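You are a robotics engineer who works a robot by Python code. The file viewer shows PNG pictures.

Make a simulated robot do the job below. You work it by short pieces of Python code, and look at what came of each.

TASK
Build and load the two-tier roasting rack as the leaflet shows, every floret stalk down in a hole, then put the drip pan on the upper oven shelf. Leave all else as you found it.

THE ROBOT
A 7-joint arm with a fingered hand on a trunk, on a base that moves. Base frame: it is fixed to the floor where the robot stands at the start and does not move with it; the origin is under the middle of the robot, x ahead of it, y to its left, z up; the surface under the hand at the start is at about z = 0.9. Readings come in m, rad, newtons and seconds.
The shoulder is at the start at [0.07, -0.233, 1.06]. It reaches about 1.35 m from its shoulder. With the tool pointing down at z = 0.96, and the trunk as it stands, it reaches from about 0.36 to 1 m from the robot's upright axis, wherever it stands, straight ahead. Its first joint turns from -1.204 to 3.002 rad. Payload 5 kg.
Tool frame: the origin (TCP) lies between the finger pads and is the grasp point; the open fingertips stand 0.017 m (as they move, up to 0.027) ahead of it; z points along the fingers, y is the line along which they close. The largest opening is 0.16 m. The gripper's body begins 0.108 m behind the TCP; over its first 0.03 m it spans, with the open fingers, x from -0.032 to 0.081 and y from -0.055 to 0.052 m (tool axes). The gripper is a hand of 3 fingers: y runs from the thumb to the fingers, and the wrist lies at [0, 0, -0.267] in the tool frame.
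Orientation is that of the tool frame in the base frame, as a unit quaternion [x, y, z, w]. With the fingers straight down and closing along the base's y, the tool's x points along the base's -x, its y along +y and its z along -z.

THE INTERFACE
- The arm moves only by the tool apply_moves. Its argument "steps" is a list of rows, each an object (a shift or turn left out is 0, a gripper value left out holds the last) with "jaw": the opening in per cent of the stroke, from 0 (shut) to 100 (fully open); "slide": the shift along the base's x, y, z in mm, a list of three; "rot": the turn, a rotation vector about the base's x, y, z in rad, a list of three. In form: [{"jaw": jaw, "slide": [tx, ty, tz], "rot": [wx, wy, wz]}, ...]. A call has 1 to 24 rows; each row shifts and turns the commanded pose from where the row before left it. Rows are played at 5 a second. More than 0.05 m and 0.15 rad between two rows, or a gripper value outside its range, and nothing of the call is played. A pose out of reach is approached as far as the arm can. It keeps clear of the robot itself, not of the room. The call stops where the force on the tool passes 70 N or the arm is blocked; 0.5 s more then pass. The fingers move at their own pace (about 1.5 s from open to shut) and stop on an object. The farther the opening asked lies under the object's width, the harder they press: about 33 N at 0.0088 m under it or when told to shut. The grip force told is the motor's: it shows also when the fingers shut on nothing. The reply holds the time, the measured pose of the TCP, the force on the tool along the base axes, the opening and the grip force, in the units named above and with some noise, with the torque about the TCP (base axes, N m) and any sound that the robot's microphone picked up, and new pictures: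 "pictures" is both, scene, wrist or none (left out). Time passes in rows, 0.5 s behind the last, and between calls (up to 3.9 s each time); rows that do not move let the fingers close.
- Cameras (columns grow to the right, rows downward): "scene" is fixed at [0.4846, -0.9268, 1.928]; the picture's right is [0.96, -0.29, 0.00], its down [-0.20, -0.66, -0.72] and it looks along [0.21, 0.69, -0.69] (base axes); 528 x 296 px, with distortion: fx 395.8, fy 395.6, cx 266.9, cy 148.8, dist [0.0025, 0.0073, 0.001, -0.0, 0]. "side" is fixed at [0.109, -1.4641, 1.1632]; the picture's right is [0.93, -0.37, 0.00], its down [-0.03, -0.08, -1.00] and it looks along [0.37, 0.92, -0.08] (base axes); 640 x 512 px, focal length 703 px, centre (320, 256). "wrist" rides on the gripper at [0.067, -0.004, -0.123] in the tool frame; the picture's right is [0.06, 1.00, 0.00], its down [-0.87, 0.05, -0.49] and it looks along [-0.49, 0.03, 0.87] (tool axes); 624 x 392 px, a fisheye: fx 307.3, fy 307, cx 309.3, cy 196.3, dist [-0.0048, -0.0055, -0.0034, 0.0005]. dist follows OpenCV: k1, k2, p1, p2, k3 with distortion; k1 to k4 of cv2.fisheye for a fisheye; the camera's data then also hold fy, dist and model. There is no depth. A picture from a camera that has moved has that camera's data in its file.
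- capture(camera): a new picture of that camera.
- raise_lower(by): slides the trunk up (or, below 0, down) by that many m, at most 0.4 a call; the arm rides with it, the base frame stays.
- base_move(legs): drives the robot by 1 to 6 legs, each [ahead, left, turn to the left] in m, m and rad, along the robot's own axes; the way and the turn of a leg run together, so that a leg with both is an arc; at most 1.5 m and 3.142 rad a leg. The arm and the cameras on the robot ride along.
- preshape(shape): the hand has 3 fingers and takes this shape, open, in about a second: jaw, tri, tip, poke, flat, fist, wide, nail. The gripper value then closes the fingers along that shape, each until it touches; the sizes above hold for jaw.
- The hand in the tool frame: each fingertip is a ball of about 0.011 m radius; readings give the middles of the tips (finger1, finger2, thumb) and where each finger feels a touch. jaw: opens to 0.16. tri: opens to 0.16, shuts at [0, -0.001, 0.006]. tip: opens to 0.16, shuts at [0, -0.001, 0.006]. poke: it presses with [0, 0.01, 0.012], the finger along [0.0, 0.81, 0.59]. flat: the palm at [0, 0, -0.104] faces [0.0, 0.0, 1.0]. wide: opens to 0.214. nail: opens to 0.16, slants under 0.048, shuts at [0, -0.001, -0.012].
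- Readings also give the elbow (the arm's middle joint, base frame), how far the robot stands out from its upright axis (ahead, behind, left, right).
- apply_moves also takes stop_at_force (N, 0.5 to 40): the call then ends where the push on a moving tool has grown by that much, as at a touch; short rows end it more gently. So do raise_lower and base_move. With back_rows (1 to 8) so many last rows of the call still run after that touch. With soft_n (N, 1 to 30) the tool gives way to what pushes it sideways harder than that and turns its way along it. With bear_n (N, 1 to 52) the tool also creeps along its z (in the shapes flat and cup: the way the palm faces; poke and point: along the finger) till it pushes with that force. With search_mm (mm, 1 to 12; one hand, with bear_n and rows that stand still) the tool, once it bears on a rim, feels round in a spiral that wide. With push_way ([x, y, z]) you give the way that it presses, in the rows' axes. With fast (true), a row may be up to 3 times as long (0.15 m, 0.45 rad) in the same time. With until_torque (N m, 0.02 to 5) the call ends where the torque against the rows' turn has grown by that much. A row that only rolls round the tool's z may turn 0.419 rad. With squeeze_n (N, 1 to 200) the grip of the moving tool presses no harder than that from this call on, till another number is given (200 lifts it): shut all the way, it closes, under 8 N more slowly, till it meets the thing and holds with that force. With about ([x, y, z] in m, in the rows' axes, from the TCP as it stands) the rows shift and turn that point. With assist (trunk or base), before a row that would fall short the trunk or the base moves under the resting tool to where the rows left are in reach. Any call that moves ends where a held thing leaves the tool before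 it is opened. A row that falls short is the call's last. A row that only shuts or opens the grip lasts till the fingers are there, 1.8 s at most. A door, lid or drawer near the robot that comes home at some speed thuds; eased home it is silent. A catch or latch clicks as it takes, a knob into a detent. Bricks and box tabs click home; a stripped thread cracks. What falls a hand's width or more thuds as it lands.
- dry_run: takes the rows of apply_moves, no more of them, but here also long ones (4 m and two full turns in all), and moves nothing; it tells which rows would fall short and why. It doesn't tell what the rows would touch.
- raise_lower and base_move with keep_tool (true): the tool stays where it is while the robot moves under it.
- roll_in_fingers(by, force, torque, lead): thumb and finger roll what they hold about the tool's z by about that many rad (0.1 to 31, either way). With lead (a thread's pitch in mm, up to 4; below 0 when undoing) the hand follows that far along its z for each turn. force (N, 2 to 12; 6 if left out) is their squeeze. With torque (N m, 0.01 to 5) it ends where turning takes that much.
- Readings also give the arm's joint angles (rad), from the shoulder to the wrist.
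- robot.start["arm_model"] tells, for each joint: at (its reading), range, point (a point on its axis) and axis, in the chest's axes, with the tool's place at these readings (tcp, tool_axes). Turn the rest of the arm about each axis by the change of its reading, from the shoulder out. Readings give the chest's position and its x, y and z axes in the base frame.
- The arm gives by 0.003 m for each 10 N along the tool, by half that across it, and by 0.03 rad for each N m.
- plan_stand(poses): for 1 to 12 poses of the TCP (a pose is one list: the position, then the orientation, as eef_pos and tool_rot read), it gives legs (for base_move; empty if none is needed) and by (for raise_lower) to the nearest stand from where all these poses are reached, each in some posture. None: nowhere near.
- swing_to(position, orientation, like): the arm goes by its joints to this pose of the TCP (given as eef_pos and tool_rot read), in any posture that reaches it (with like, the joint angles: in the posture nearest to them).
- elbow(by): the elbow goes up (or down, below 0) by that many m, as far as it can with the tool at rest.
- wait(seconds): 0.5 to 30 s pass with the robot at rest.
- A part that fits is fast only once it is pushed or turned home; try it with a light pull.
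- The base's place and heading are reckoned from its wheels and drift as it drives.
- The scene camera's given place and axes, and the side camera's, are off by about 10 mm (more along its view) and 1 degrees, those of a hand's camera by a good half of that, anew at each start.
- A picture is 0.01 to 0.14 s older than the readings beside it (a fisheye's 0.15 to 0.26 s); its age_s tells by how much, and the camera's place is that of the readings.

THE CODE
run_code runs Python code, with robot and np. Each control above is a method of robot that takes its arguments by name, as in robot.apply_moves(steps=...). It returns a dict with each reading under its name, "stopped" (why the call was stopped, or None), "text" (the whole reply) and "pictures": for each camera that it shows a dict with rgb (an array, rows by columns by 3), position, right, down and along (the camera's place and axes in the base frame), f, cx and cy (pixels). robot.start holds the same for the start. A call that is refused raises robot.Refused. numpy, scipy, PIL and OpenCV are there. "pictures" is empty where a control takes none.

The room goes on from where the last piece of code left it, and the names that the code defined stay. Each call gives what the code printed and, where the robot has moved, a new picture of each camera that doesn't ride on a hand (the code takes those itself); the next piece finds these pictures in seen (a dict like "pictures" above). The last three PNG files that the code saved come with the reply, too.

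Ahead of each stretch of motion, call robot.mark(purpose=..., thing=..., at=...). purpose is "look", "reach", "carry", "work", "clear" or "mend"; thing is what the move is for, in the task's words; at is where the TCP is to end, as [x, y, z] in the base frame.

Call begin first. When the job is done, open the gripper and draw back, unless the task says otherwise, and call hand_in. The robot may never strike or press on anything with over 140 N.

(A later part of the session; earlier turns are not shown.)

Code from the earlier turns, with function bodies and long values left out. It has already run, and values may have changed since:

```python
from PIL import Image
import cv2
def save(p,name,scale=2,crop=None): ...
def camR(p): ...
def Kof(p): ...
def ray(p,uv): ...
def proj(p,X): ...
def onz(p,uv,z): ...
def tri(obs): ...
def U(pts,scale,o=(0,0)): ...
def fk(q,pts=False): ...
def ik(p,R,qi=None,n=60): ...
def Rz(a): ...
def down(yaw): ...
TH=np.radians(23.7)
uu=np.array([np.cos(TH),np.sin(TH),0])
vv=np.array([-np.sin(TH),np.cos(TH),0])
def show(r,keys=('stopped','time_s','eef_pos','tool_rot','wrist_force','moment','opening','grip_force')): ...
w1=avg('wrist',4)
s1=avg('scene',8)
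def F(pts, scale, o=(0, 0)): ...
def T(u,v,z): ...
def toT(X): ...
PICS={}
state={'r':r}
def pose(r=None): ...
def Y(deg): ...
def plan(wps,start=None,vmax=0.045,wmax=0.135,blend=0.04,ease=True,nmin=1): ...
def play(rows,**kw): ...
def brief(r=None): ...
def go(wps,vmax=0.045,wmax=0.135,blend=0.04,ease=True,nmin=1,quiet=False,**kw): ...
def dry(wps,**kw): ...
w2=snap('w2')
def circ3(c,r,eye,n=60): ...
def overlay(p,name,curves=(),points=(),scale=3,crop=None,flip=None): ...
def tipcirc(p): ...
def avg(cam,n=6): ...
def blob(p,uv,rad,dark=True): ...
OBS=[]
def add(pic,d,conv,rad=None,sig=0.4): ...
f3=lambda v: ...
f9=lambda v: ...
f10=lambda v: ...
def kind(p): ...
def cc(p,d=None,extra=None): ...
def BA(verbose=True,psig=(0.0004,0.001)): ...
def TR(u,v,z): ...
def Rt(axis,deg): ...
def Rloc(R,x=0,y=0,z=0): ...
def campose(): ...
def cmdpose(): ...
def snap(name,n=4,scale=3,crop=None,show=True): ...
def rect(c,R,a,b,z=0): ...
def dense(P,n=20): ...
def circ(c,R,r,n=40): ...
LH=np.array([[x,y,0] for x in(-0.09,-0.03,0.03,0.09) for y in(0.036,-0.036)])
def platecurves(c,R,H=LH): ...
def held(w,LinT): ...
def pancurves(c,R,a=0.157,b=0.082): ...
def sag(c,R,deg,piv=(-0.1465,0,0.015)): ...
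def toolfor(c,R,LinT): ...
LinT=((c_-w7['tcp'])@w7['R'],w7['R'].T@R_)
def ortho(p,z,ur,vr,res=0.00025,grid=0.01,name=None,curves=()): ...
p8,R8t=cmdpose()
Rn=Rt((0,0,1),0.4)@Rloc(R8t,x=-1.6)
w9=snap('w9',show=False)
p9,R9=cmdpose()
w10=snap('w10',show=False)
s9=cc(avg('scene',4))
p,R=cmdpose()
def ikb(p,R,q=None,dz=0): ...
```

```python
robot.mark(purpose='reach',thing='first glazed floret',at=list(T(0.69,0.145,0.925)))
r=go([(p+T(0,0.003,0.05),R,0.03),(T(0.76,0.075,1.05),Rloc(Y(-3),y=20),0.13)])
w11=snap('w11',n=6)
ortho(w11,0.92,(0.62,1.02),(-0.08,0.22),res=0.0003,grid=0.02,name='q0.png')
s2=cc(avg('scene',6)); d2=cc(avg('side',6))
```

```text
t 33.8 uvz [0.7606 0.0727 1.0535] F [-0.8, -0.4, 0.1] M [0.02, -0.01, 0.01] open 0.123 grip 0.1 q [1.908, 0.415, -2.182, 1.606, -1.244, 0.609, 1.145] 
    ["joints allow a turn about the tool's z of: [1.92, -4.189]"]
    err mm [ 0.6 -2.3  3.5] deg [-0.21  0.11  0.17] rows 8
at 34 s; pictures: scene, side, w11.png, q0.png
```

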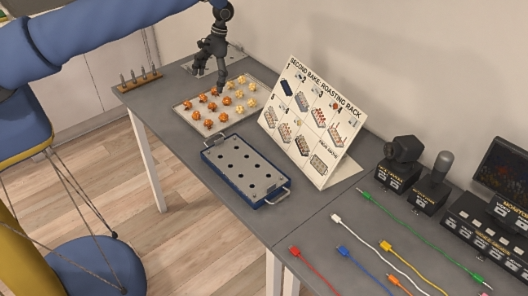

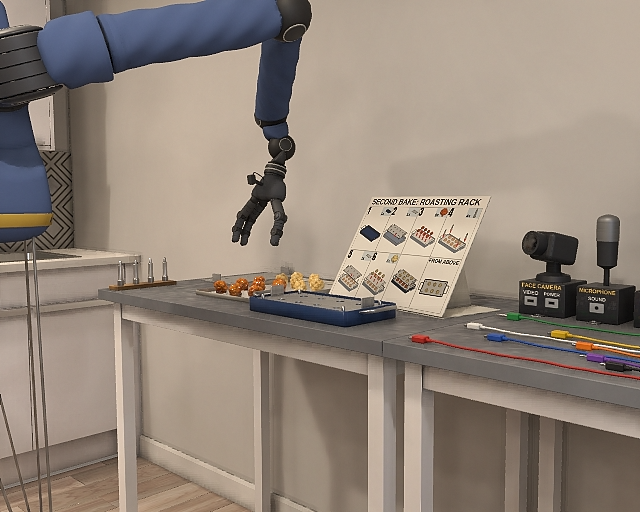

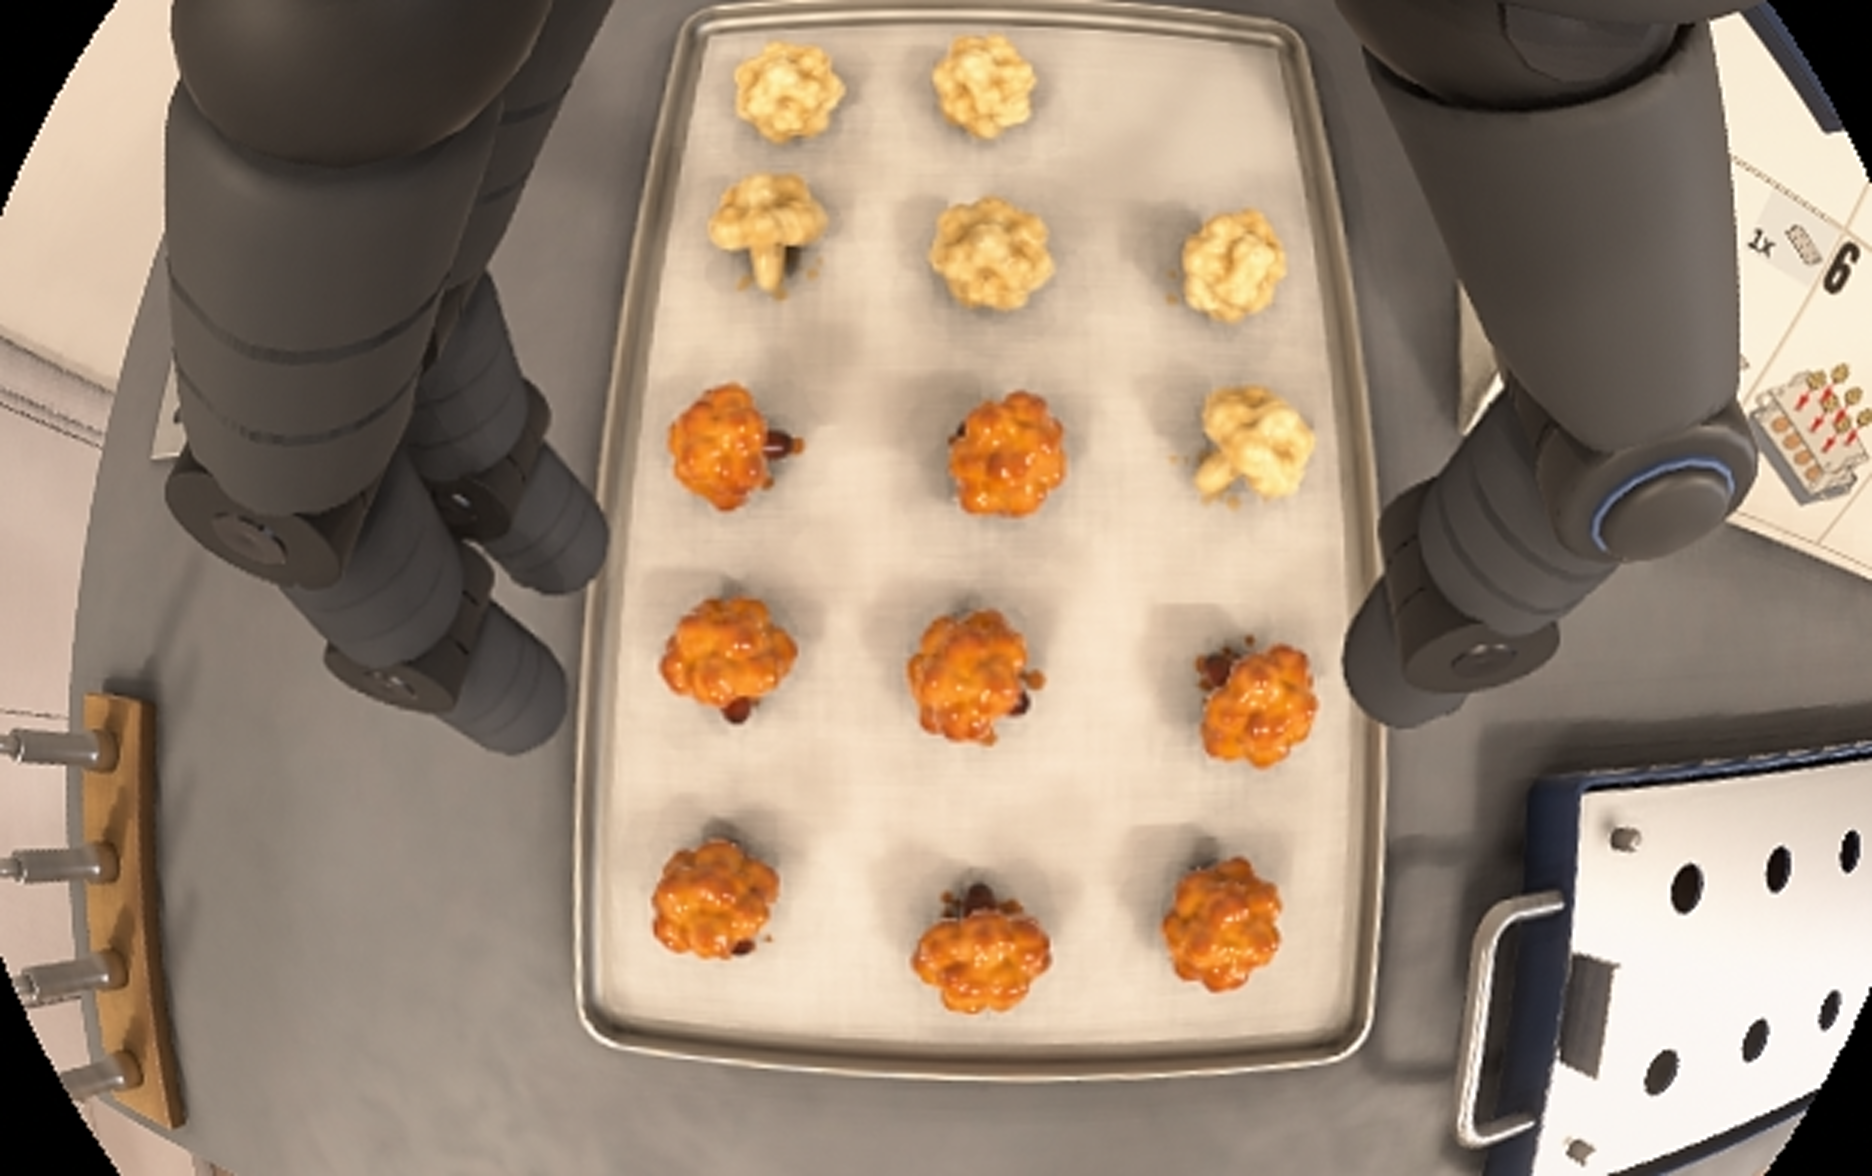

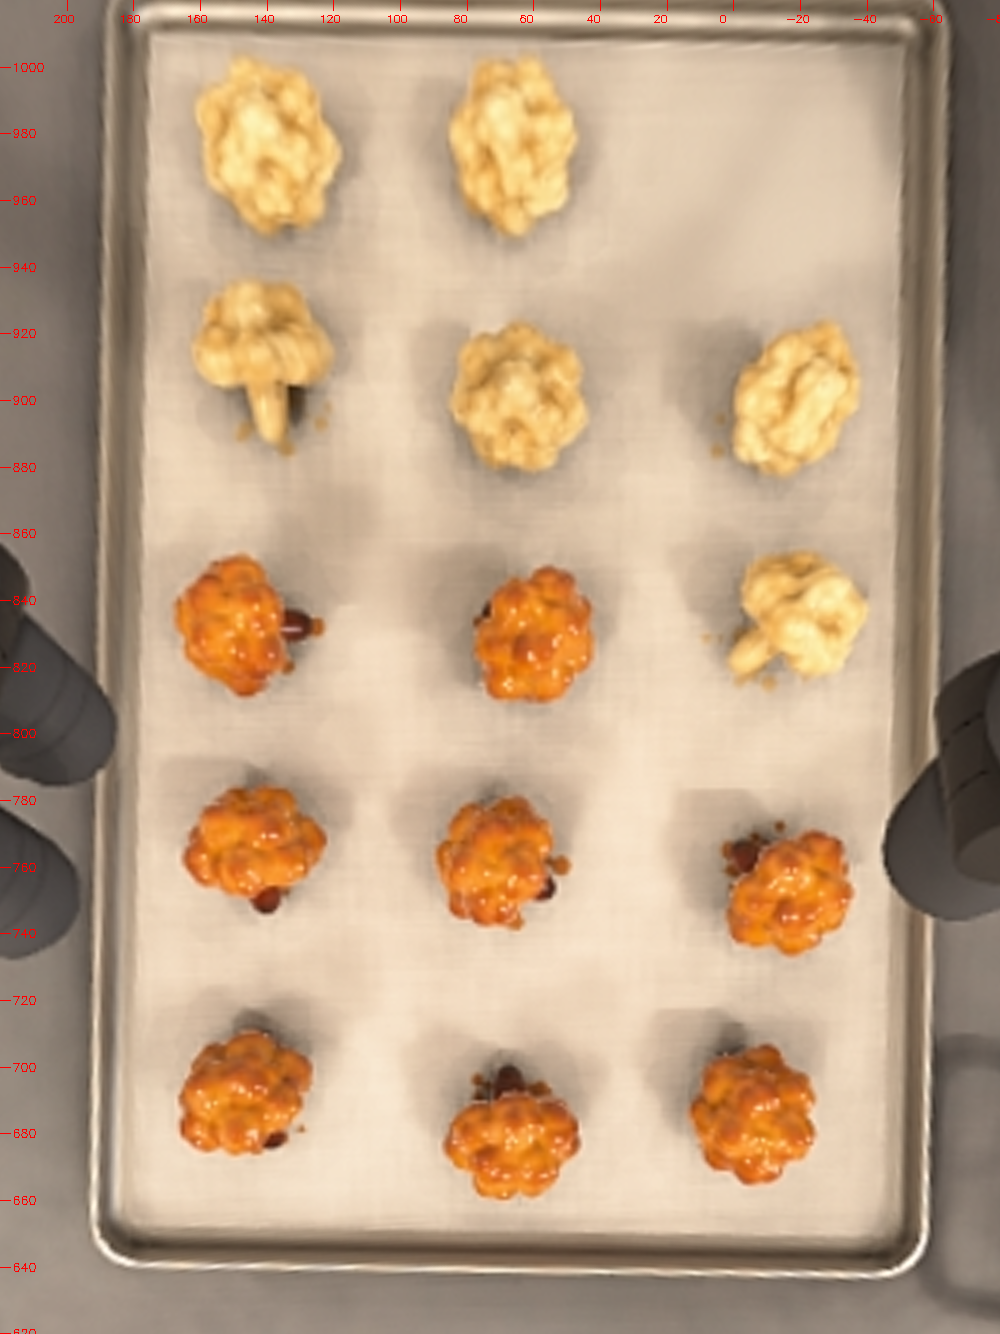

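```python
FL={'o1':(0.692,0.146),'o2':(0.678,0.066),'o3':(0.686,-0.006),'o4':(0.767,0.143),'o5':(0.761,0.071),'o6':(0.752,-0.017),'o7':(0.833,0.150),'o8':(0.829,0.059),
    'p1':(0.835,-0.021),'p2':(0.918,0.141),'p3':(0.900,0.064),'p4':(0.899,-0.019),'p5':(0.975,0.139),'p6':(0.975,0.066)}
def tile(p,c,z,half=0.035,res=0.0003,lab=''):
    g=np.arange(half,-half,-res); V,U_=np.meshgrid(c[1]+g,c[0]+g); X=U_[...,None]*uu+V[...,None]*vv+[0,0,z]
    uv=proj(p,X.reshape(-1,3)).reshape(len(g),len(g),2).astype(np.float32)
    im=cv2.remap(np.ascontiguousarray(p['rgb']),uv[...,0],uv[...,1],cv2.INTER_CUBIC); n=len(g)
    for k in np.arange(-0.03,0.031,0.01):
        for l in np.arange(-0.03,0.031,0.01):
            cv2.circle(im,(int(round((half-k)/res)),int(round((half-l)/res))),2 if abs(k)+abs(l)<1e-6 else 1,(0,0,255),-1)
    cv2.putText(im,lab,(3,14),0,0.5,(0,120,0),2); im[0]=0; im[:,0]=0
    return im
views=['w1','w2','w7','w8','w11','s1','w0']
for nm,ks in(('q0',list(FL)[:5]),('q1',list(FL)[5:10]),('q2',list(FL)[10:])):
    Image.fromarray(np.vstack([np.hstack([tile(cc(PICS[v]),FL[k],0.906,lab=k+' '+v) for v in views]) for k in ks])).save(nm+'.png')
```

```text
at 34 s; pictures: q0.png, q1.png, q2.png
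```

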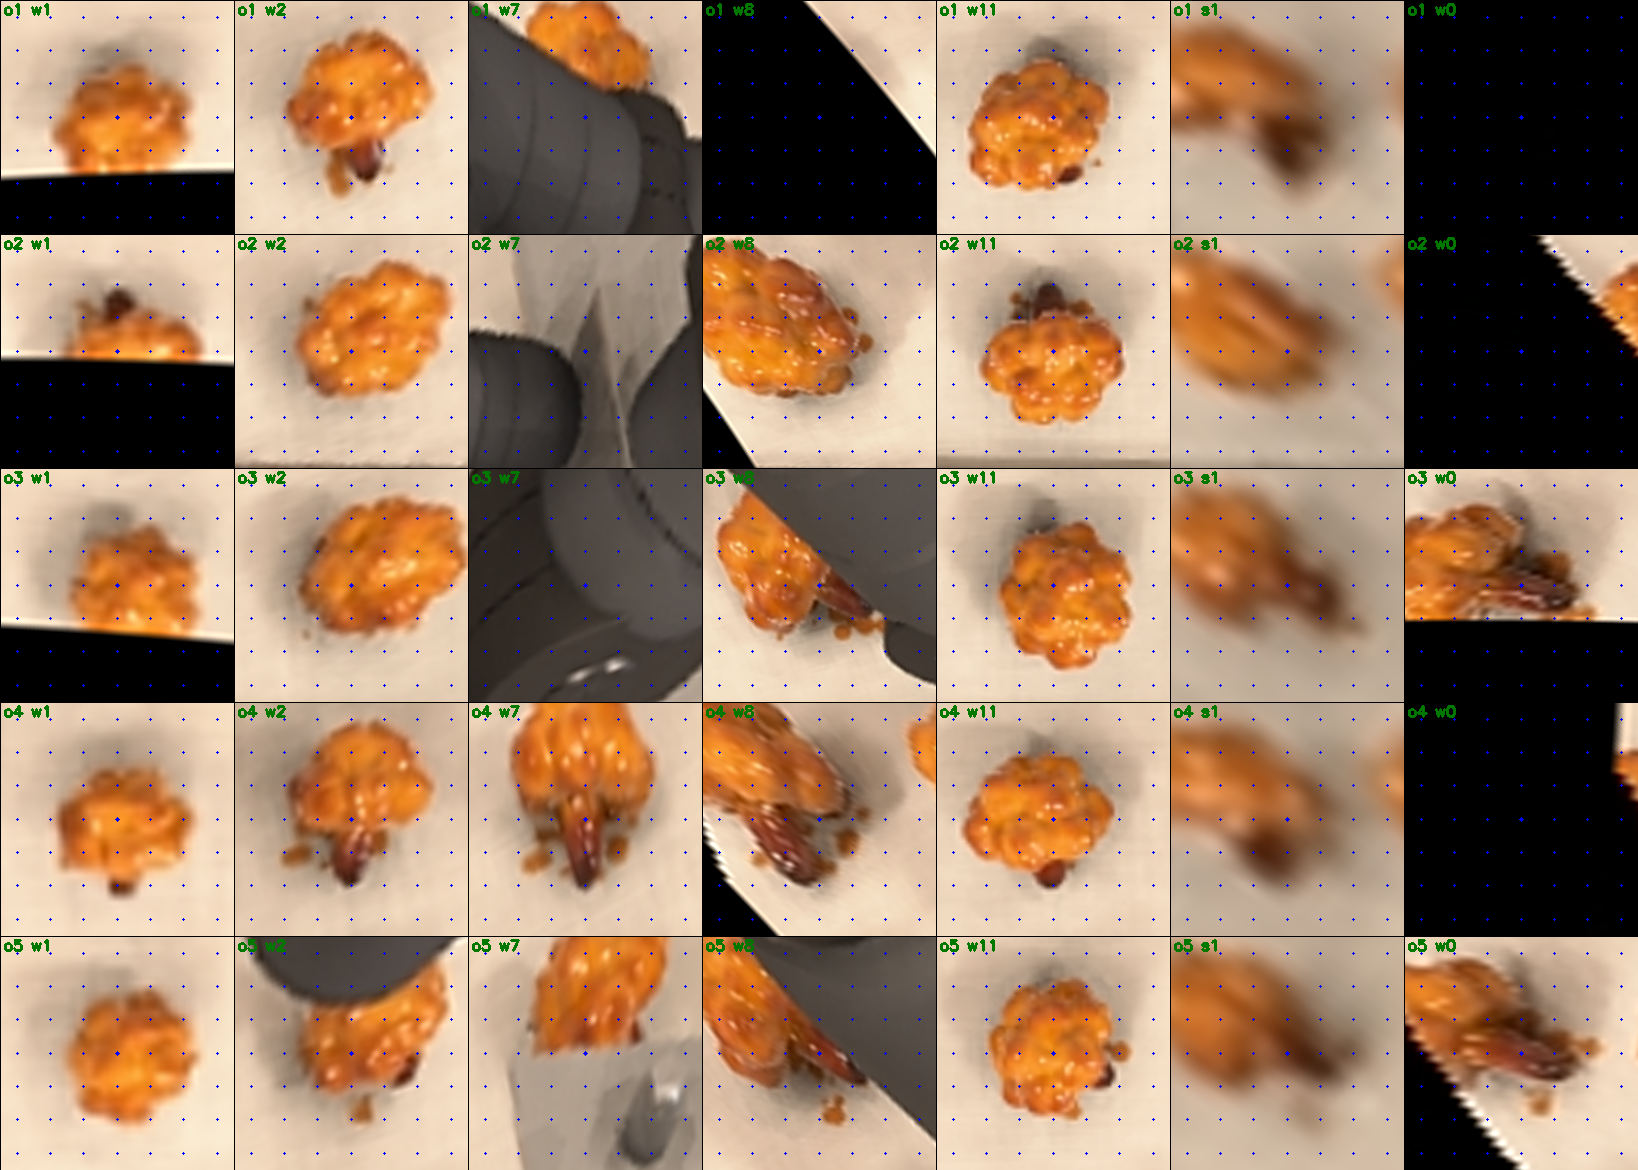

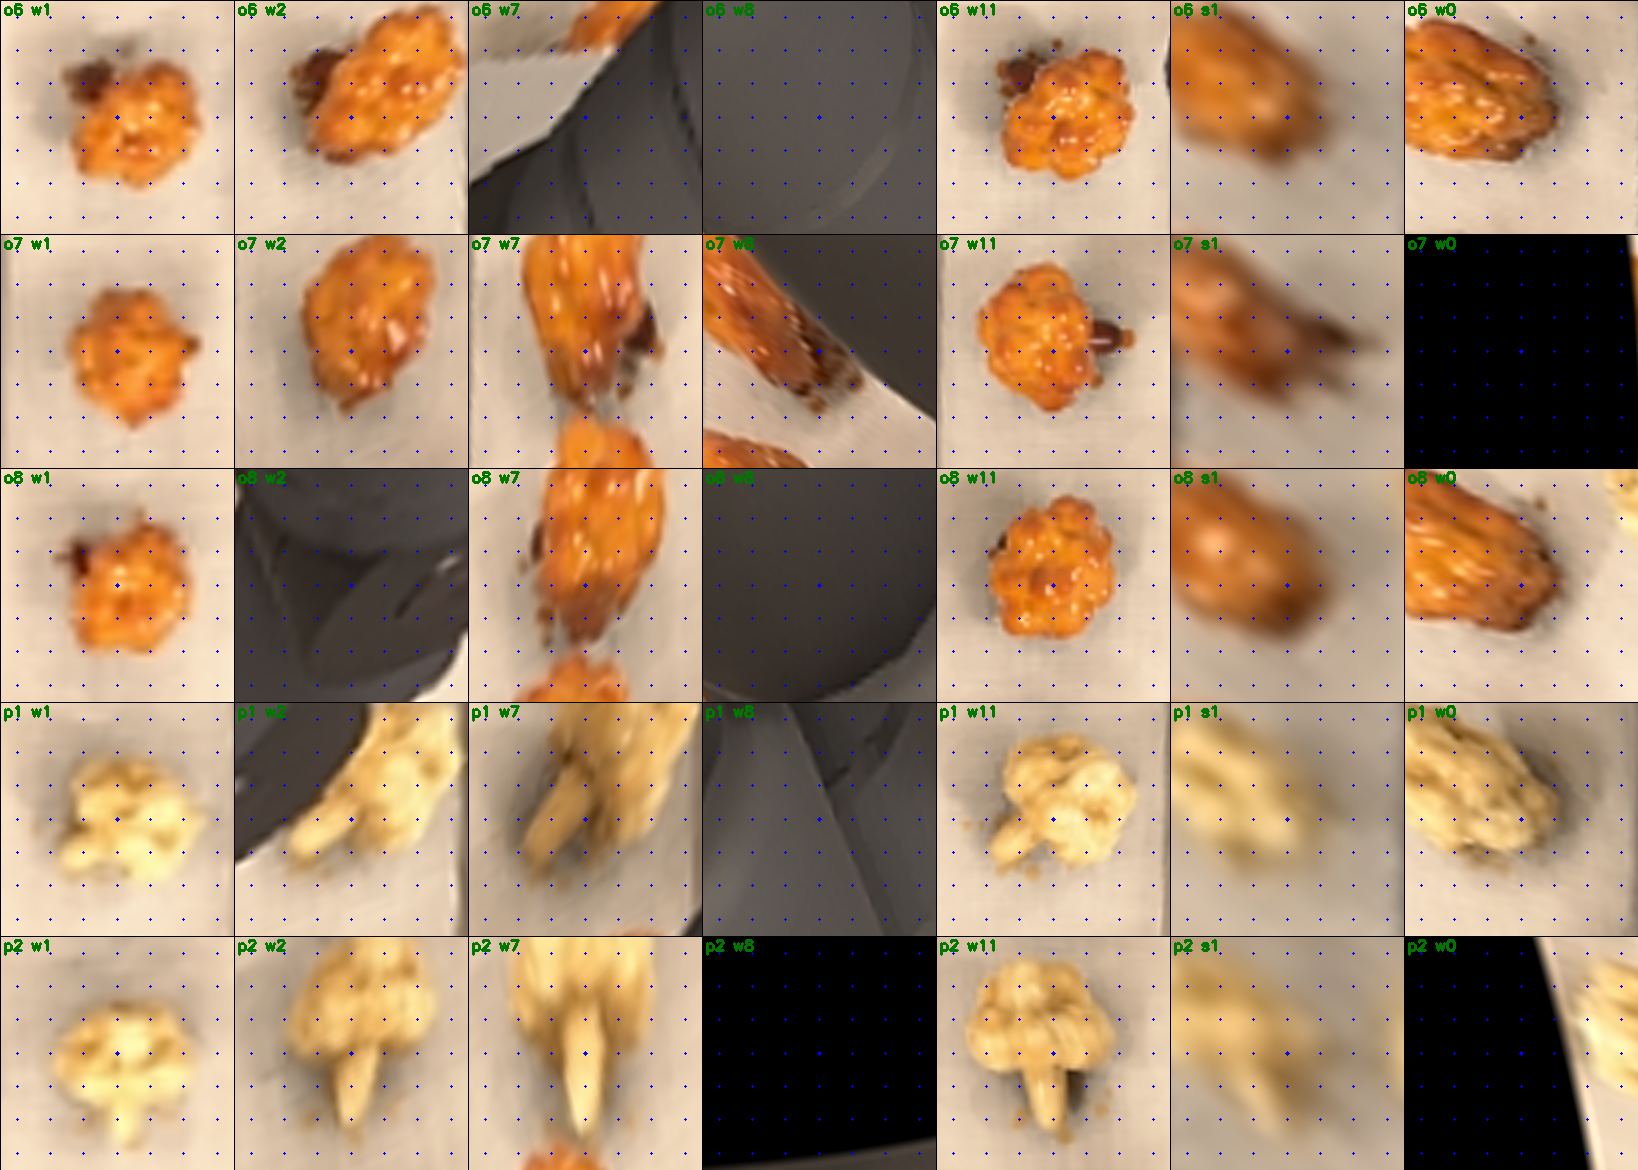

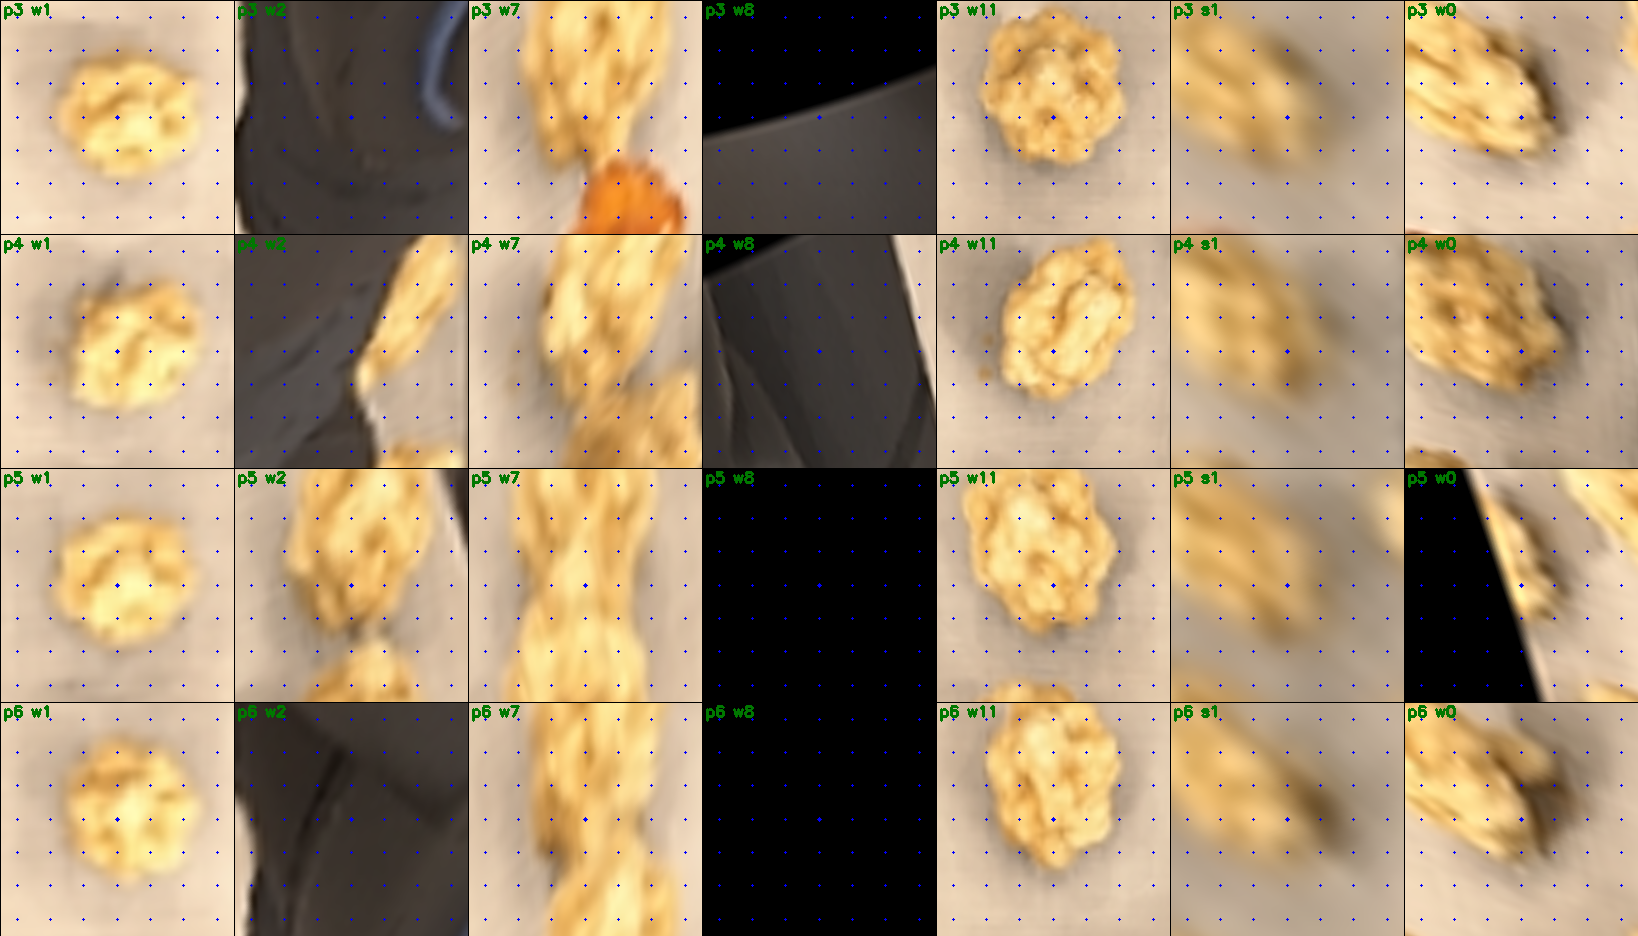

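```python
def view(p,X,half=0.035,res=0.00025,up=None):
    """virtual pinhole looking straight at X; returns image and pixel->3D (plane through X)"""
    d=X-p['position']; d/=np.linalg.norm(d); up=uu+[0,0,1.] if up is None else up
    a=np.cross(d,up);a/=np.linalg.norm(a); b=np.cross(d,a)
    g=np.arange(-half,half,res); A,B=np.meshgrid(g,g); P=X+A[...,None]*a+B[...,None]*b
    uv=proj(p,P.reshape(-1,3)).reshape(len(g),len(g),2).astype(np.float32)
    im=cv2.remap(np.ascontiguousarray(p['rgb']),uv[...,0],uv[...,1],cv2.INTER_CUBIC)
    to3=lambda q: X+(-half+q[0]*res)*a+(-half+q[1]*res)*b
    def to2(Q):
        Q=np.array(Q).reshape(-1,3)-p['position']; Q=Q*(((X-p['position'])@d)/(Q@d))[:,None]+p['position']-X
        return np.c_[(Q@a+half)/res,(Q@b+half)/res]
    return im,to3,to2
def headmask(im,pale,res=0.00025,k=0.015):
    h=cv2.cvtColor(im,cv2.COLOR_RGB2HSV).astype(float)
    m=((h[...,1]>(78 if pale else 130))&(h[...,2]>70)).astype(np.uint8)
    m=cv2.morphologyEx(m,cv2.MORPH_CLOSE,cv2.getStructuringElement(cv2.MORPH_ELLIPSE,(11,11)))
    from scipy.ndimage import binary_fill_holes
    m=binary_fill_holes(m).astype(np.uint8); kk=int(k/res)|1
    m=cv2.morphologyEx(m,cv2.MORPH_OPEN,cv2.getStructuringElement(cv2.MORPH_ELLIPSE,(kk,kk)))
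    n,l,st,ce=cv2.connectedComponentsWithStats(m); c=im.shape[0]/2
    if n<2: return None,None
    i=1+np.argmin(np.hypot(*(ce[1:]-c).T)); return (l==i).astype(np.uint8),ce[i]
use={'o1':['w2','w11','s1'],'o2':['w2','w11','s1','w8'],'o3':['w2','w11','s1'],'o4':['w1','w2','w11','w7','s1'],'o5':['w1','w11','s1'],'o6':['w1','w2','w11','s1'],'o7':['w1','w2','w11','s1'],'o8':['w1','w11','s1'],
     'p1':['w1','w11','s1'],'p2':['w1','w2','w11'],'p3':['w1','w11','s1','w0'],'p4':['w1','w11','s1','w0'],'p5':['w1','w11','s1'],'p6':['w1','w11','s1']}
HC={}
for k in FL:
    ob=[];ar=[]
    for v in use[k]:
        p=cc(PICS[v]); im,to3,_=view(p,T(*FL[k],0.921),0.03); m,ce=headmask(im,k[0]=='p'); ob.append((p,proj(p,to3(ce))[0])); ar.append(round(2*np.sqrt(m.sum()/np.pi)*0.25,1))
    X,e=tri(ob); HC[k]=X; print(k,toT(X),np.abs(e).max(1),ar)
# rack holes
LC=T(0.639,-0.280,0.926); LR=Rz(TH-np.pi/2+np.radians(-1.3))
PICS['s2']=dict(s1); PICS['s2']['rgb']=s2['rgb']
for i,h in enumerate(LH):
    OBS.append(('s2','B%d'%i,blob(s2,proj(s2,LC+LR@h)[0],5),0.3))
add('w11',{'B0':(1687,887),'B1':(1660,1071),'B2':(1778,868),'B3':(1755,1040),'B4':(1850,850),'B5':(1829,1010)},f3,10,0.6)
PT=BA(False)
for k,v in PT.items():
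    if k[0] in 'B': print(k,toT(v))
```

```text
o1 [0.6922 0.1477 0.9209] [0.6 1.4 0.2] [np.float64(34.1), np.float64(35.8), np.float64(33.5)]
o2 [0.6781 0.0671 0.9203] [0.1 0.8 0.1 1.1] [np.float64(36.2), np.float64(35.4), np.float64(35.1), np.float64(36.7)]
o3 [ 0.6859 -0.0047  0.9209] [0.2 0.5 0.1] [np.float64(36.6), np.float64(36.3), np.float64(32.6)]
o4 [0.7661 0.1437 0.9213] [0.7 0.9 0.6 0.6 0.2] [np.float64(34.6), np.float64(33.5), np.float64(35.5), np.float64(35.3), np.float64(34.2)]
o5 [0.7607 0.0709 0.922 ] [0.4 1.1 0.1] [np.float64(35.9), np.float64(35.5), np.float64(33.7)]
o6 [ 0.7516 -0.016   0.9209] [0.8 0.6 0.8 0.1] [np.float64(34.7), np.float64(36.4), np.float64(35.8), np.float64(36.7)]
o7 [0.8302 0.1489 0.9226] [0.7 0.9 1.1 0.1] [np.float64(35.6), np.float64(36.3), np.float64(34.2), np.float64(35.0)]
o8 [0.8266 0.0592 0.9217] [0.5 1.2 0.1] [np.float64(35.6), np.float64(36.2), np.float64(37.7)]
p1 [ 0.8346 -0.0184  0.9193] [0.3 1.2 0.1] [np.float64(39.4), np.float64(37.5), np.float64(41.9)]
p2 [0.9124 0.1418 0.9262] [0.7 2.4 2.3] [np.float64(39.9), np.float64(46.5), np.float64(38.8)]
p3 [0.899  0.0646 0.9216] [0.4 0.1 0.2 1.1] [np.float64(40.5), np.float64(40.4), np.float64(43.9), np.float64(40.2)]
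p4 [ 0.8991 -0.0178  0.9206] [0.5 0.5 0.1 1.2] [np.float64(39.3), np.float64(38.7), np.float64(44.5), np.float64(42.1)]
p5 [0.9716 0.1384 0.9237] [0.2 0.1 0.1] [np.float64(41.3), np.float64(41.5), np.float64(46.3)]
p6 [0.9737 0.0664 0.9206] [0.1 0.6 0.1] [np.float64(40.2), np.float64(40.0), np.float64(42.9)]
{'wrist': array([ 0.0016,  0.0025,  0.0015,  0.004 , -0.0083,  0.0031]), 'scene': array([-0.0076,  0.0008,  0.0014,  0.0046, -0.0162, -0.0123]), 'side': array([-0.003 , -0.0036,  0.0091,  0.004 , -0.0015, -0.0048])} sd [0.0006 0.0005 0.0007 0.0023 0.0032 0.0021] cost 39.309514528820195 346
{'w1': array([ 0.3,  0.2,  0.1,  1.1, -1.3, -0.7]), 'w11': array([ 0., -0., -0., -0., -0., -0.]), 'w2': array([-0.5, -0.3,  0. , -1.1,  1.4, -0.2]), 'w3': array([ 0.5,  0.4,  0.2,  0.6, -0.6,  0.7]), 'w4': array([-0.3, -0.2, -0.1, -0.4,  0.4, -0.3]), 'w8': array([-0. ,  0. ,  0.1, -0. , -0.1,  0. ])}
B0 [ 0.6781 -0.1907  0.9275]
B1 [ 0.6063 -0.1888  0.9272]
B2 [ 0.6764 -0.2507  0.9275]
B3 [ 0.6046 -0.2488  0.9271]
B4 [ 0.6747 -0.3108  0.9272]
B5 [ 0.6028 -0.3086  0.9272]
at 34 s; pictures: none, as the robot has not moved
```

```python
LC=T(0.6396,-0.2797,0.9272); LR=Rz(TH-np.pi/2+np.radians(-1.65))
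HOLE=[LC+LR@h for h in LH]; print(toT(np.array(HOLE)))
AZ={'o1':-159,'o2':0,'o3':-112,'o4':180,'o5':-112,'o6':33,'o7':-70,'o8':50,'p1':133,'p2':180,'p3':0,'p4':35,'p5':15,'p6':-30}
def ikyaw(p,yaw,tilt,dz=0,roll=0):
    q=np.array([1.97,0.5,-2.2,1.9,-1.2,0.2,np.clip(1.3-np.radians(yaw),-2.9,2.9)])
    return ikb(p,Rloc(Y(yaw),y=tilt,x=roll),q,dz)
for k in FL:
    y=(AZ[k]-180+92)%360-92; out=[]
    for t in (15,25):
        q,e,m=ikyaw(HC[k],y,t); out.append('%5.2f'%m if e<2e-3 else '  -- ')
    print(k,y,out,q.round(2))
ys=list(range(-90,241,30)); print('      ',' '.join('%5d'%y for y in ys))
for dz in (0,0.1):
  for i in (0,1,4,5,6,7):
    out=[]
    for y in ys:
        q,e,m=ikyaw(HOLE[i]+[0,0,0.02],y,-23,dz); out.append('%5.2f'%m if e<2e-3 else '  -- ')
    print(dz,'h',i,' '.join(out))
```

```text
[[ 0.6782 -0.1908  0.9272]
 [ 0.6062 -0.1887  0.9272]
 [ 0.6764 -0.2507  0.9272]
 [ 0.6045 -0.2487  0.9272]
 [ 0.6747 -0.3107  0.9272]
 [ 0.6028 -0.3087  0.9272]
 [ 0.673  -0.3707  0.9272]
 [ 0.601  -0.3686  0.9272]]
o1 21 [' 0.32', ' 0.28'] [ 1.76  0.2  -2.26  1.58 -1.18  0.54  0.91]
o2 180 [' 0.35', ' 0.31'] [ 1.63  0.64 -2.07  2.2  -1.12 -0.66 -1.67]
o3 68 [' 0.25', ' 0.19'] [ 1.83  0.3  -2.37  1.81 -1.25  0.18  0.19]
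o4 0 [' 0.32', ' 0.29'] [ 1.72  0.23 -2.24  1.38 -1.17  0.65  1.08]
o5 68 [' 0.26', ' 0.20'] [ 1.81  0.14 -2.37  1.57 -1.25  0.31  0.11]
o6 213 [' 0.32', ' 0.22'] [ 1.58  0.95 -2.    2.03 -0.78 -0.35 -2.79]
o7 110 [' 0.27', ' 0.22'] [ 1.78  0.05 -2.31  1.53 -1.25  0.04 -0.49]
o8 230 [' 0.08', ' 0.01'] [ 1.69  0.74 -2.14  1.83 -0.64 -0.1  -2.99]
p1 -47 [' 0.35', ' 0.35'] [ 1.64  0.59 -2.09  1.31 -1.11  0.61  1.57]
p2 0 [' 0.26', '  -- '] [ 1.64 -0.07 -2.57  0.73 -1.25  1.09  0.71]
p3 180 [' 0.42', ' 0.49'] [ 1.59  0.58 -1.97  1.71 -0.98 -0.42 -2.07]
p4 215 [' 0.18', ' 0.13'] [ 1.67  0.77 -2.11  1.69 -0.68 -0.11 -2.87]
p5 195 [' 0.49', ' 0.58'] [ 1.6   0.45 -1.98  1.5  -0.86 -0.26 -2.39]
p6 150 [' 0.34', ' 0.34'] [ 1.63  0.35 -2.06  1.4  -1.13 -0.31 -1.55]
         -90   -60   -30     0    30    60    90   120   150   180   210   240
0 h 0  0.15  0.18  0.26  0.35  0.41  0.53  0.45  0.32  0.24  0.20  0.15   -- 
0 h 1  0.11  0.16  0.20  0.21  0.27  0.38  0.44  0.31  0.23  0.19  0.16  0.00
0 h 4  0.13  0.17  0.33  0.45  0.54  0.53  0.38  0.25  0.18  0.15  0.04   -- 
0 h 5  0.10  0.13  0.29  0.32  0.41  0.52  0.36  0.22  0.16  0.13  0.11   -- 
0 h 6  0.12  0.18  0.38  0.52  0.60  0.50  0.34  0.21  0.15  0.12   --    -- 
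0 h 7  0.09  0.14  0.36  0.39  0.49  0.49  0.32  0.18  0.12  0.11  0.00   -- 
0.1 h 0  0.17  0.22  0.38  0.45  0.51  0.62  0.56  0.40  0.29  0.24  0.21   -- 
0.1 h 1  0.15  0.19  0.32  0.32  0.38  0.48  0.58  0.41  0.29  0.24  0.22   -- 
0.1 h 4  0.17  0.27  0.52  0.54  0.63  0.65  0.51  0.34  0.25  0.21  0.03   -- 
0.1 h 5  0.15  0.24  0.40  0.42  0.50  0.62  0.53  0.34  0.24  0.20  0.10   -- 
0.1 h 6  0.18  0.31  0.58  0.61  0.64  0.65  0.48  0.31  0.23  0.20   --    -- 
0.1 h 7  0.16  0.30  0.46  0.49  0.58  0.63  0.49  0.31  0.21  0.18   --    --
at 34 s; pictures: none, as the robot has not moved
```

```python
ZT=0.9025
TIP={'o1':(0.6765,0.1417),'o2':(0.6935,0.067),'o3':(0.6803,-0.0187),'o4':(0.7505,0.1437),'o5':(0.7545,0.056),'o6':(0.764,-0.008),'o7':(0.8365,0.134),'o8':(0.838,0.0715),'p1':(0.824,-0.007),'p2':(0.8995,0.142)}
LEAN=47; LST=0.022
def fax(az,lean=LEAN): a=np.radians(az);l=np.radians(lean); return T(np.cos(a)*np.sin(l),np.sin(a)*np.sin(l),-np.cos(l))
def handcaps(w):
    cs=[]
    for x in(-0.015,0.015):
        a=np.array([x,w/2+0.0115,0.006]);b=np.array([x,w/2+0.0115+0.017,-0.011]);c=np.array([x*1.1,0.055+w*0.2,-0.05]);cs+=[(a,b,0.0115),(b,b,0.014),(b,c,0.013),(c,c,0.016)]
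    a=np.array([0,-w/2-0.012,0.005]);b=np.array([0,-w/2-0.012-0.008,-0.017]);c=np.array([0,-0.05-w*0.2,-0.05]);cs+=[(a,b,0.012),(b,b,0.015),(b,c,0.014),(c,c,0.018)]
    cs.append((np.array([0.067,0,-0.123]),)*2+(0.025,)); cs.append((np.array([0,0,-0.13]),np.array([0,0,-0.16]),0.055))
    P=np.vstack([np.linspace(a,b,5) for a,b,_ in cs]); rr=np.repeat([c[2] for c in cs],5); return P,rr
def clear(p,R,w,obs):
    P,rr=handcaps(w); Q=p+P@R.T
    d=min([np.min(np.linalg.norm(Q-c,axis=1)-rr-r_) for c,r_ in obs]+[1])
    t=toT(Q); n=np.array([-0.868,0.496]); dl=(t[:,0]-0.768)*n[0]+(t[:,2]-0.9)*n[1]-rr
    dl=np.where((t[:,1]<-0.06+rr)&(t[:,2]<1.18+rr)&(t[:,0]<0.96),dl,1)
    return min(d,dl.min())
HIN=np.array([0,0.0015,0.007])
left=list(FL); placed=[]
def grasp_pose(k,tilt=23,yaw=None):
    y=(AZ[k]-180+92)%360-92 if yaw is None else yaw; R=Rloc(Y(y),y=tilt); return HC[k]-R@HIN,R,y
for k in FL:
    p,R,y=grasp_pose(k); print(k,y,round(clear(p,R,0.05,[(HC[j],0.0195) for j in FL if j!=k])*1000,1),end='; ')
def drawfl(w,c,ax,name=None,extra=(),half=0.045):
    im,to3,to2=view(w,c,half,0.00015,up=-w['down'])
    cv_=[circ3(c,0.019,w['position']),circ3(c+ax*LST,0.004,w['position']),np.array([c,c+ax*LST])]+list(extra)
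    for q in cv_: cv2.polylines(im,[(to2(q)*16).astype(np.int32)],False,(0,255,0),1,cv2.LINE_AA,4)
    im=np.ascontiguousarray(im[::-1,::-1])
    if name: Image.fromarray(im).save(name)
    return im
k='o1'; pg,Rg,yg=grasp_pose(k)
r=go([(pg+[0,0,0.05],Rg,0.05)])
w=snap('a_'+k,show=False); drawfl(w,HC[k],fax(AZ[k]),'q0.png'); print(toT(w['tcp']-pg))
```

```text
o1 21 21.8; o2 180 -4.0; o3 68 -5.2; o4 0 2.4; o5 68 -4.8; o6 213 -7.8; o7 110 -17.4; o8 230 -0.0; p1 -47 -71.4; p2 0 10.2; p3 180 5.3; p4 215 -137.2; p5 195 -10.3; p6 150 2.8; t 35.4 uvz [0.6941 0.1485 0.9733] F [0.1, 0.7, 0.3] M [-0.01, -0.02, -0.02] open 0.058 grip 7.5 q [1.833, 0.243, -2.218, 1.665, -1.203, 0.534, 0.951] 
    ["joints allow a turn about the tool's z of: [2.094, -4.014]"]
    err mm [-1.2  1.2 -4.1] deg [ 0.13  0.11 -0.24] rows 5
[-0.0004  0.0019  0.047 ]
at 36 s; pictures: scene, side, q0.png
```

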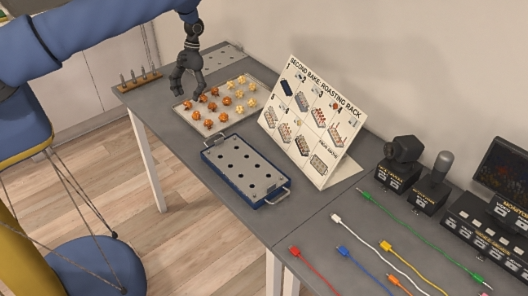

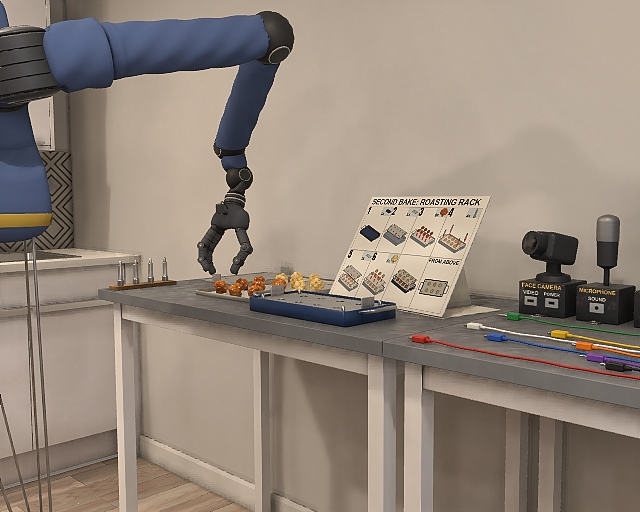

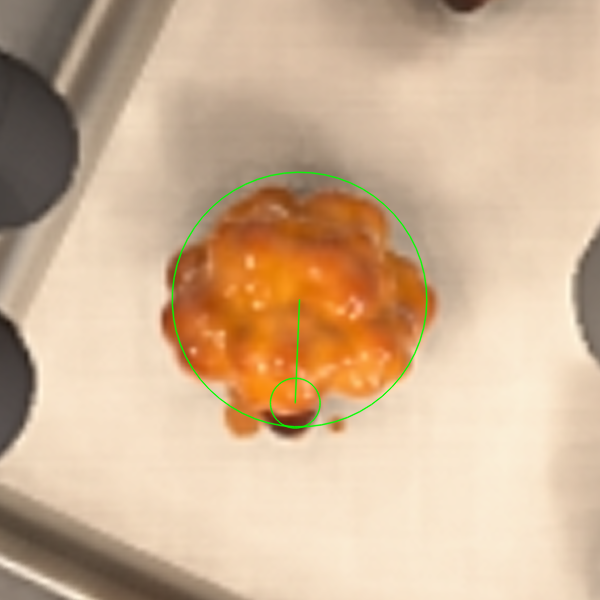

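```python
ims=[]
for z in (0.912,):
    for v in ('w1','w2','w11','a_o1'):
        ims.append(ortho(cc(PICS[v]),z,(0.62,0.80),(0.13,0.22),res=0.0002))
Image.fromarray(np.hstack(ims)).save('q0.png')
ims=[ortho(cc(PICS[v]),0.912,(0.62,0.80),(-0.08,0.01),res=0.0002) for v in ('w1','w2','w11','w8')]
Image.fromarray(np.hstack(ims)).save('q1.png')
save(w['rgb'][::-1,::-1],'w.png',3)
```

```text
at 36 s; pictures: q0.png, q1.png, w.png
```

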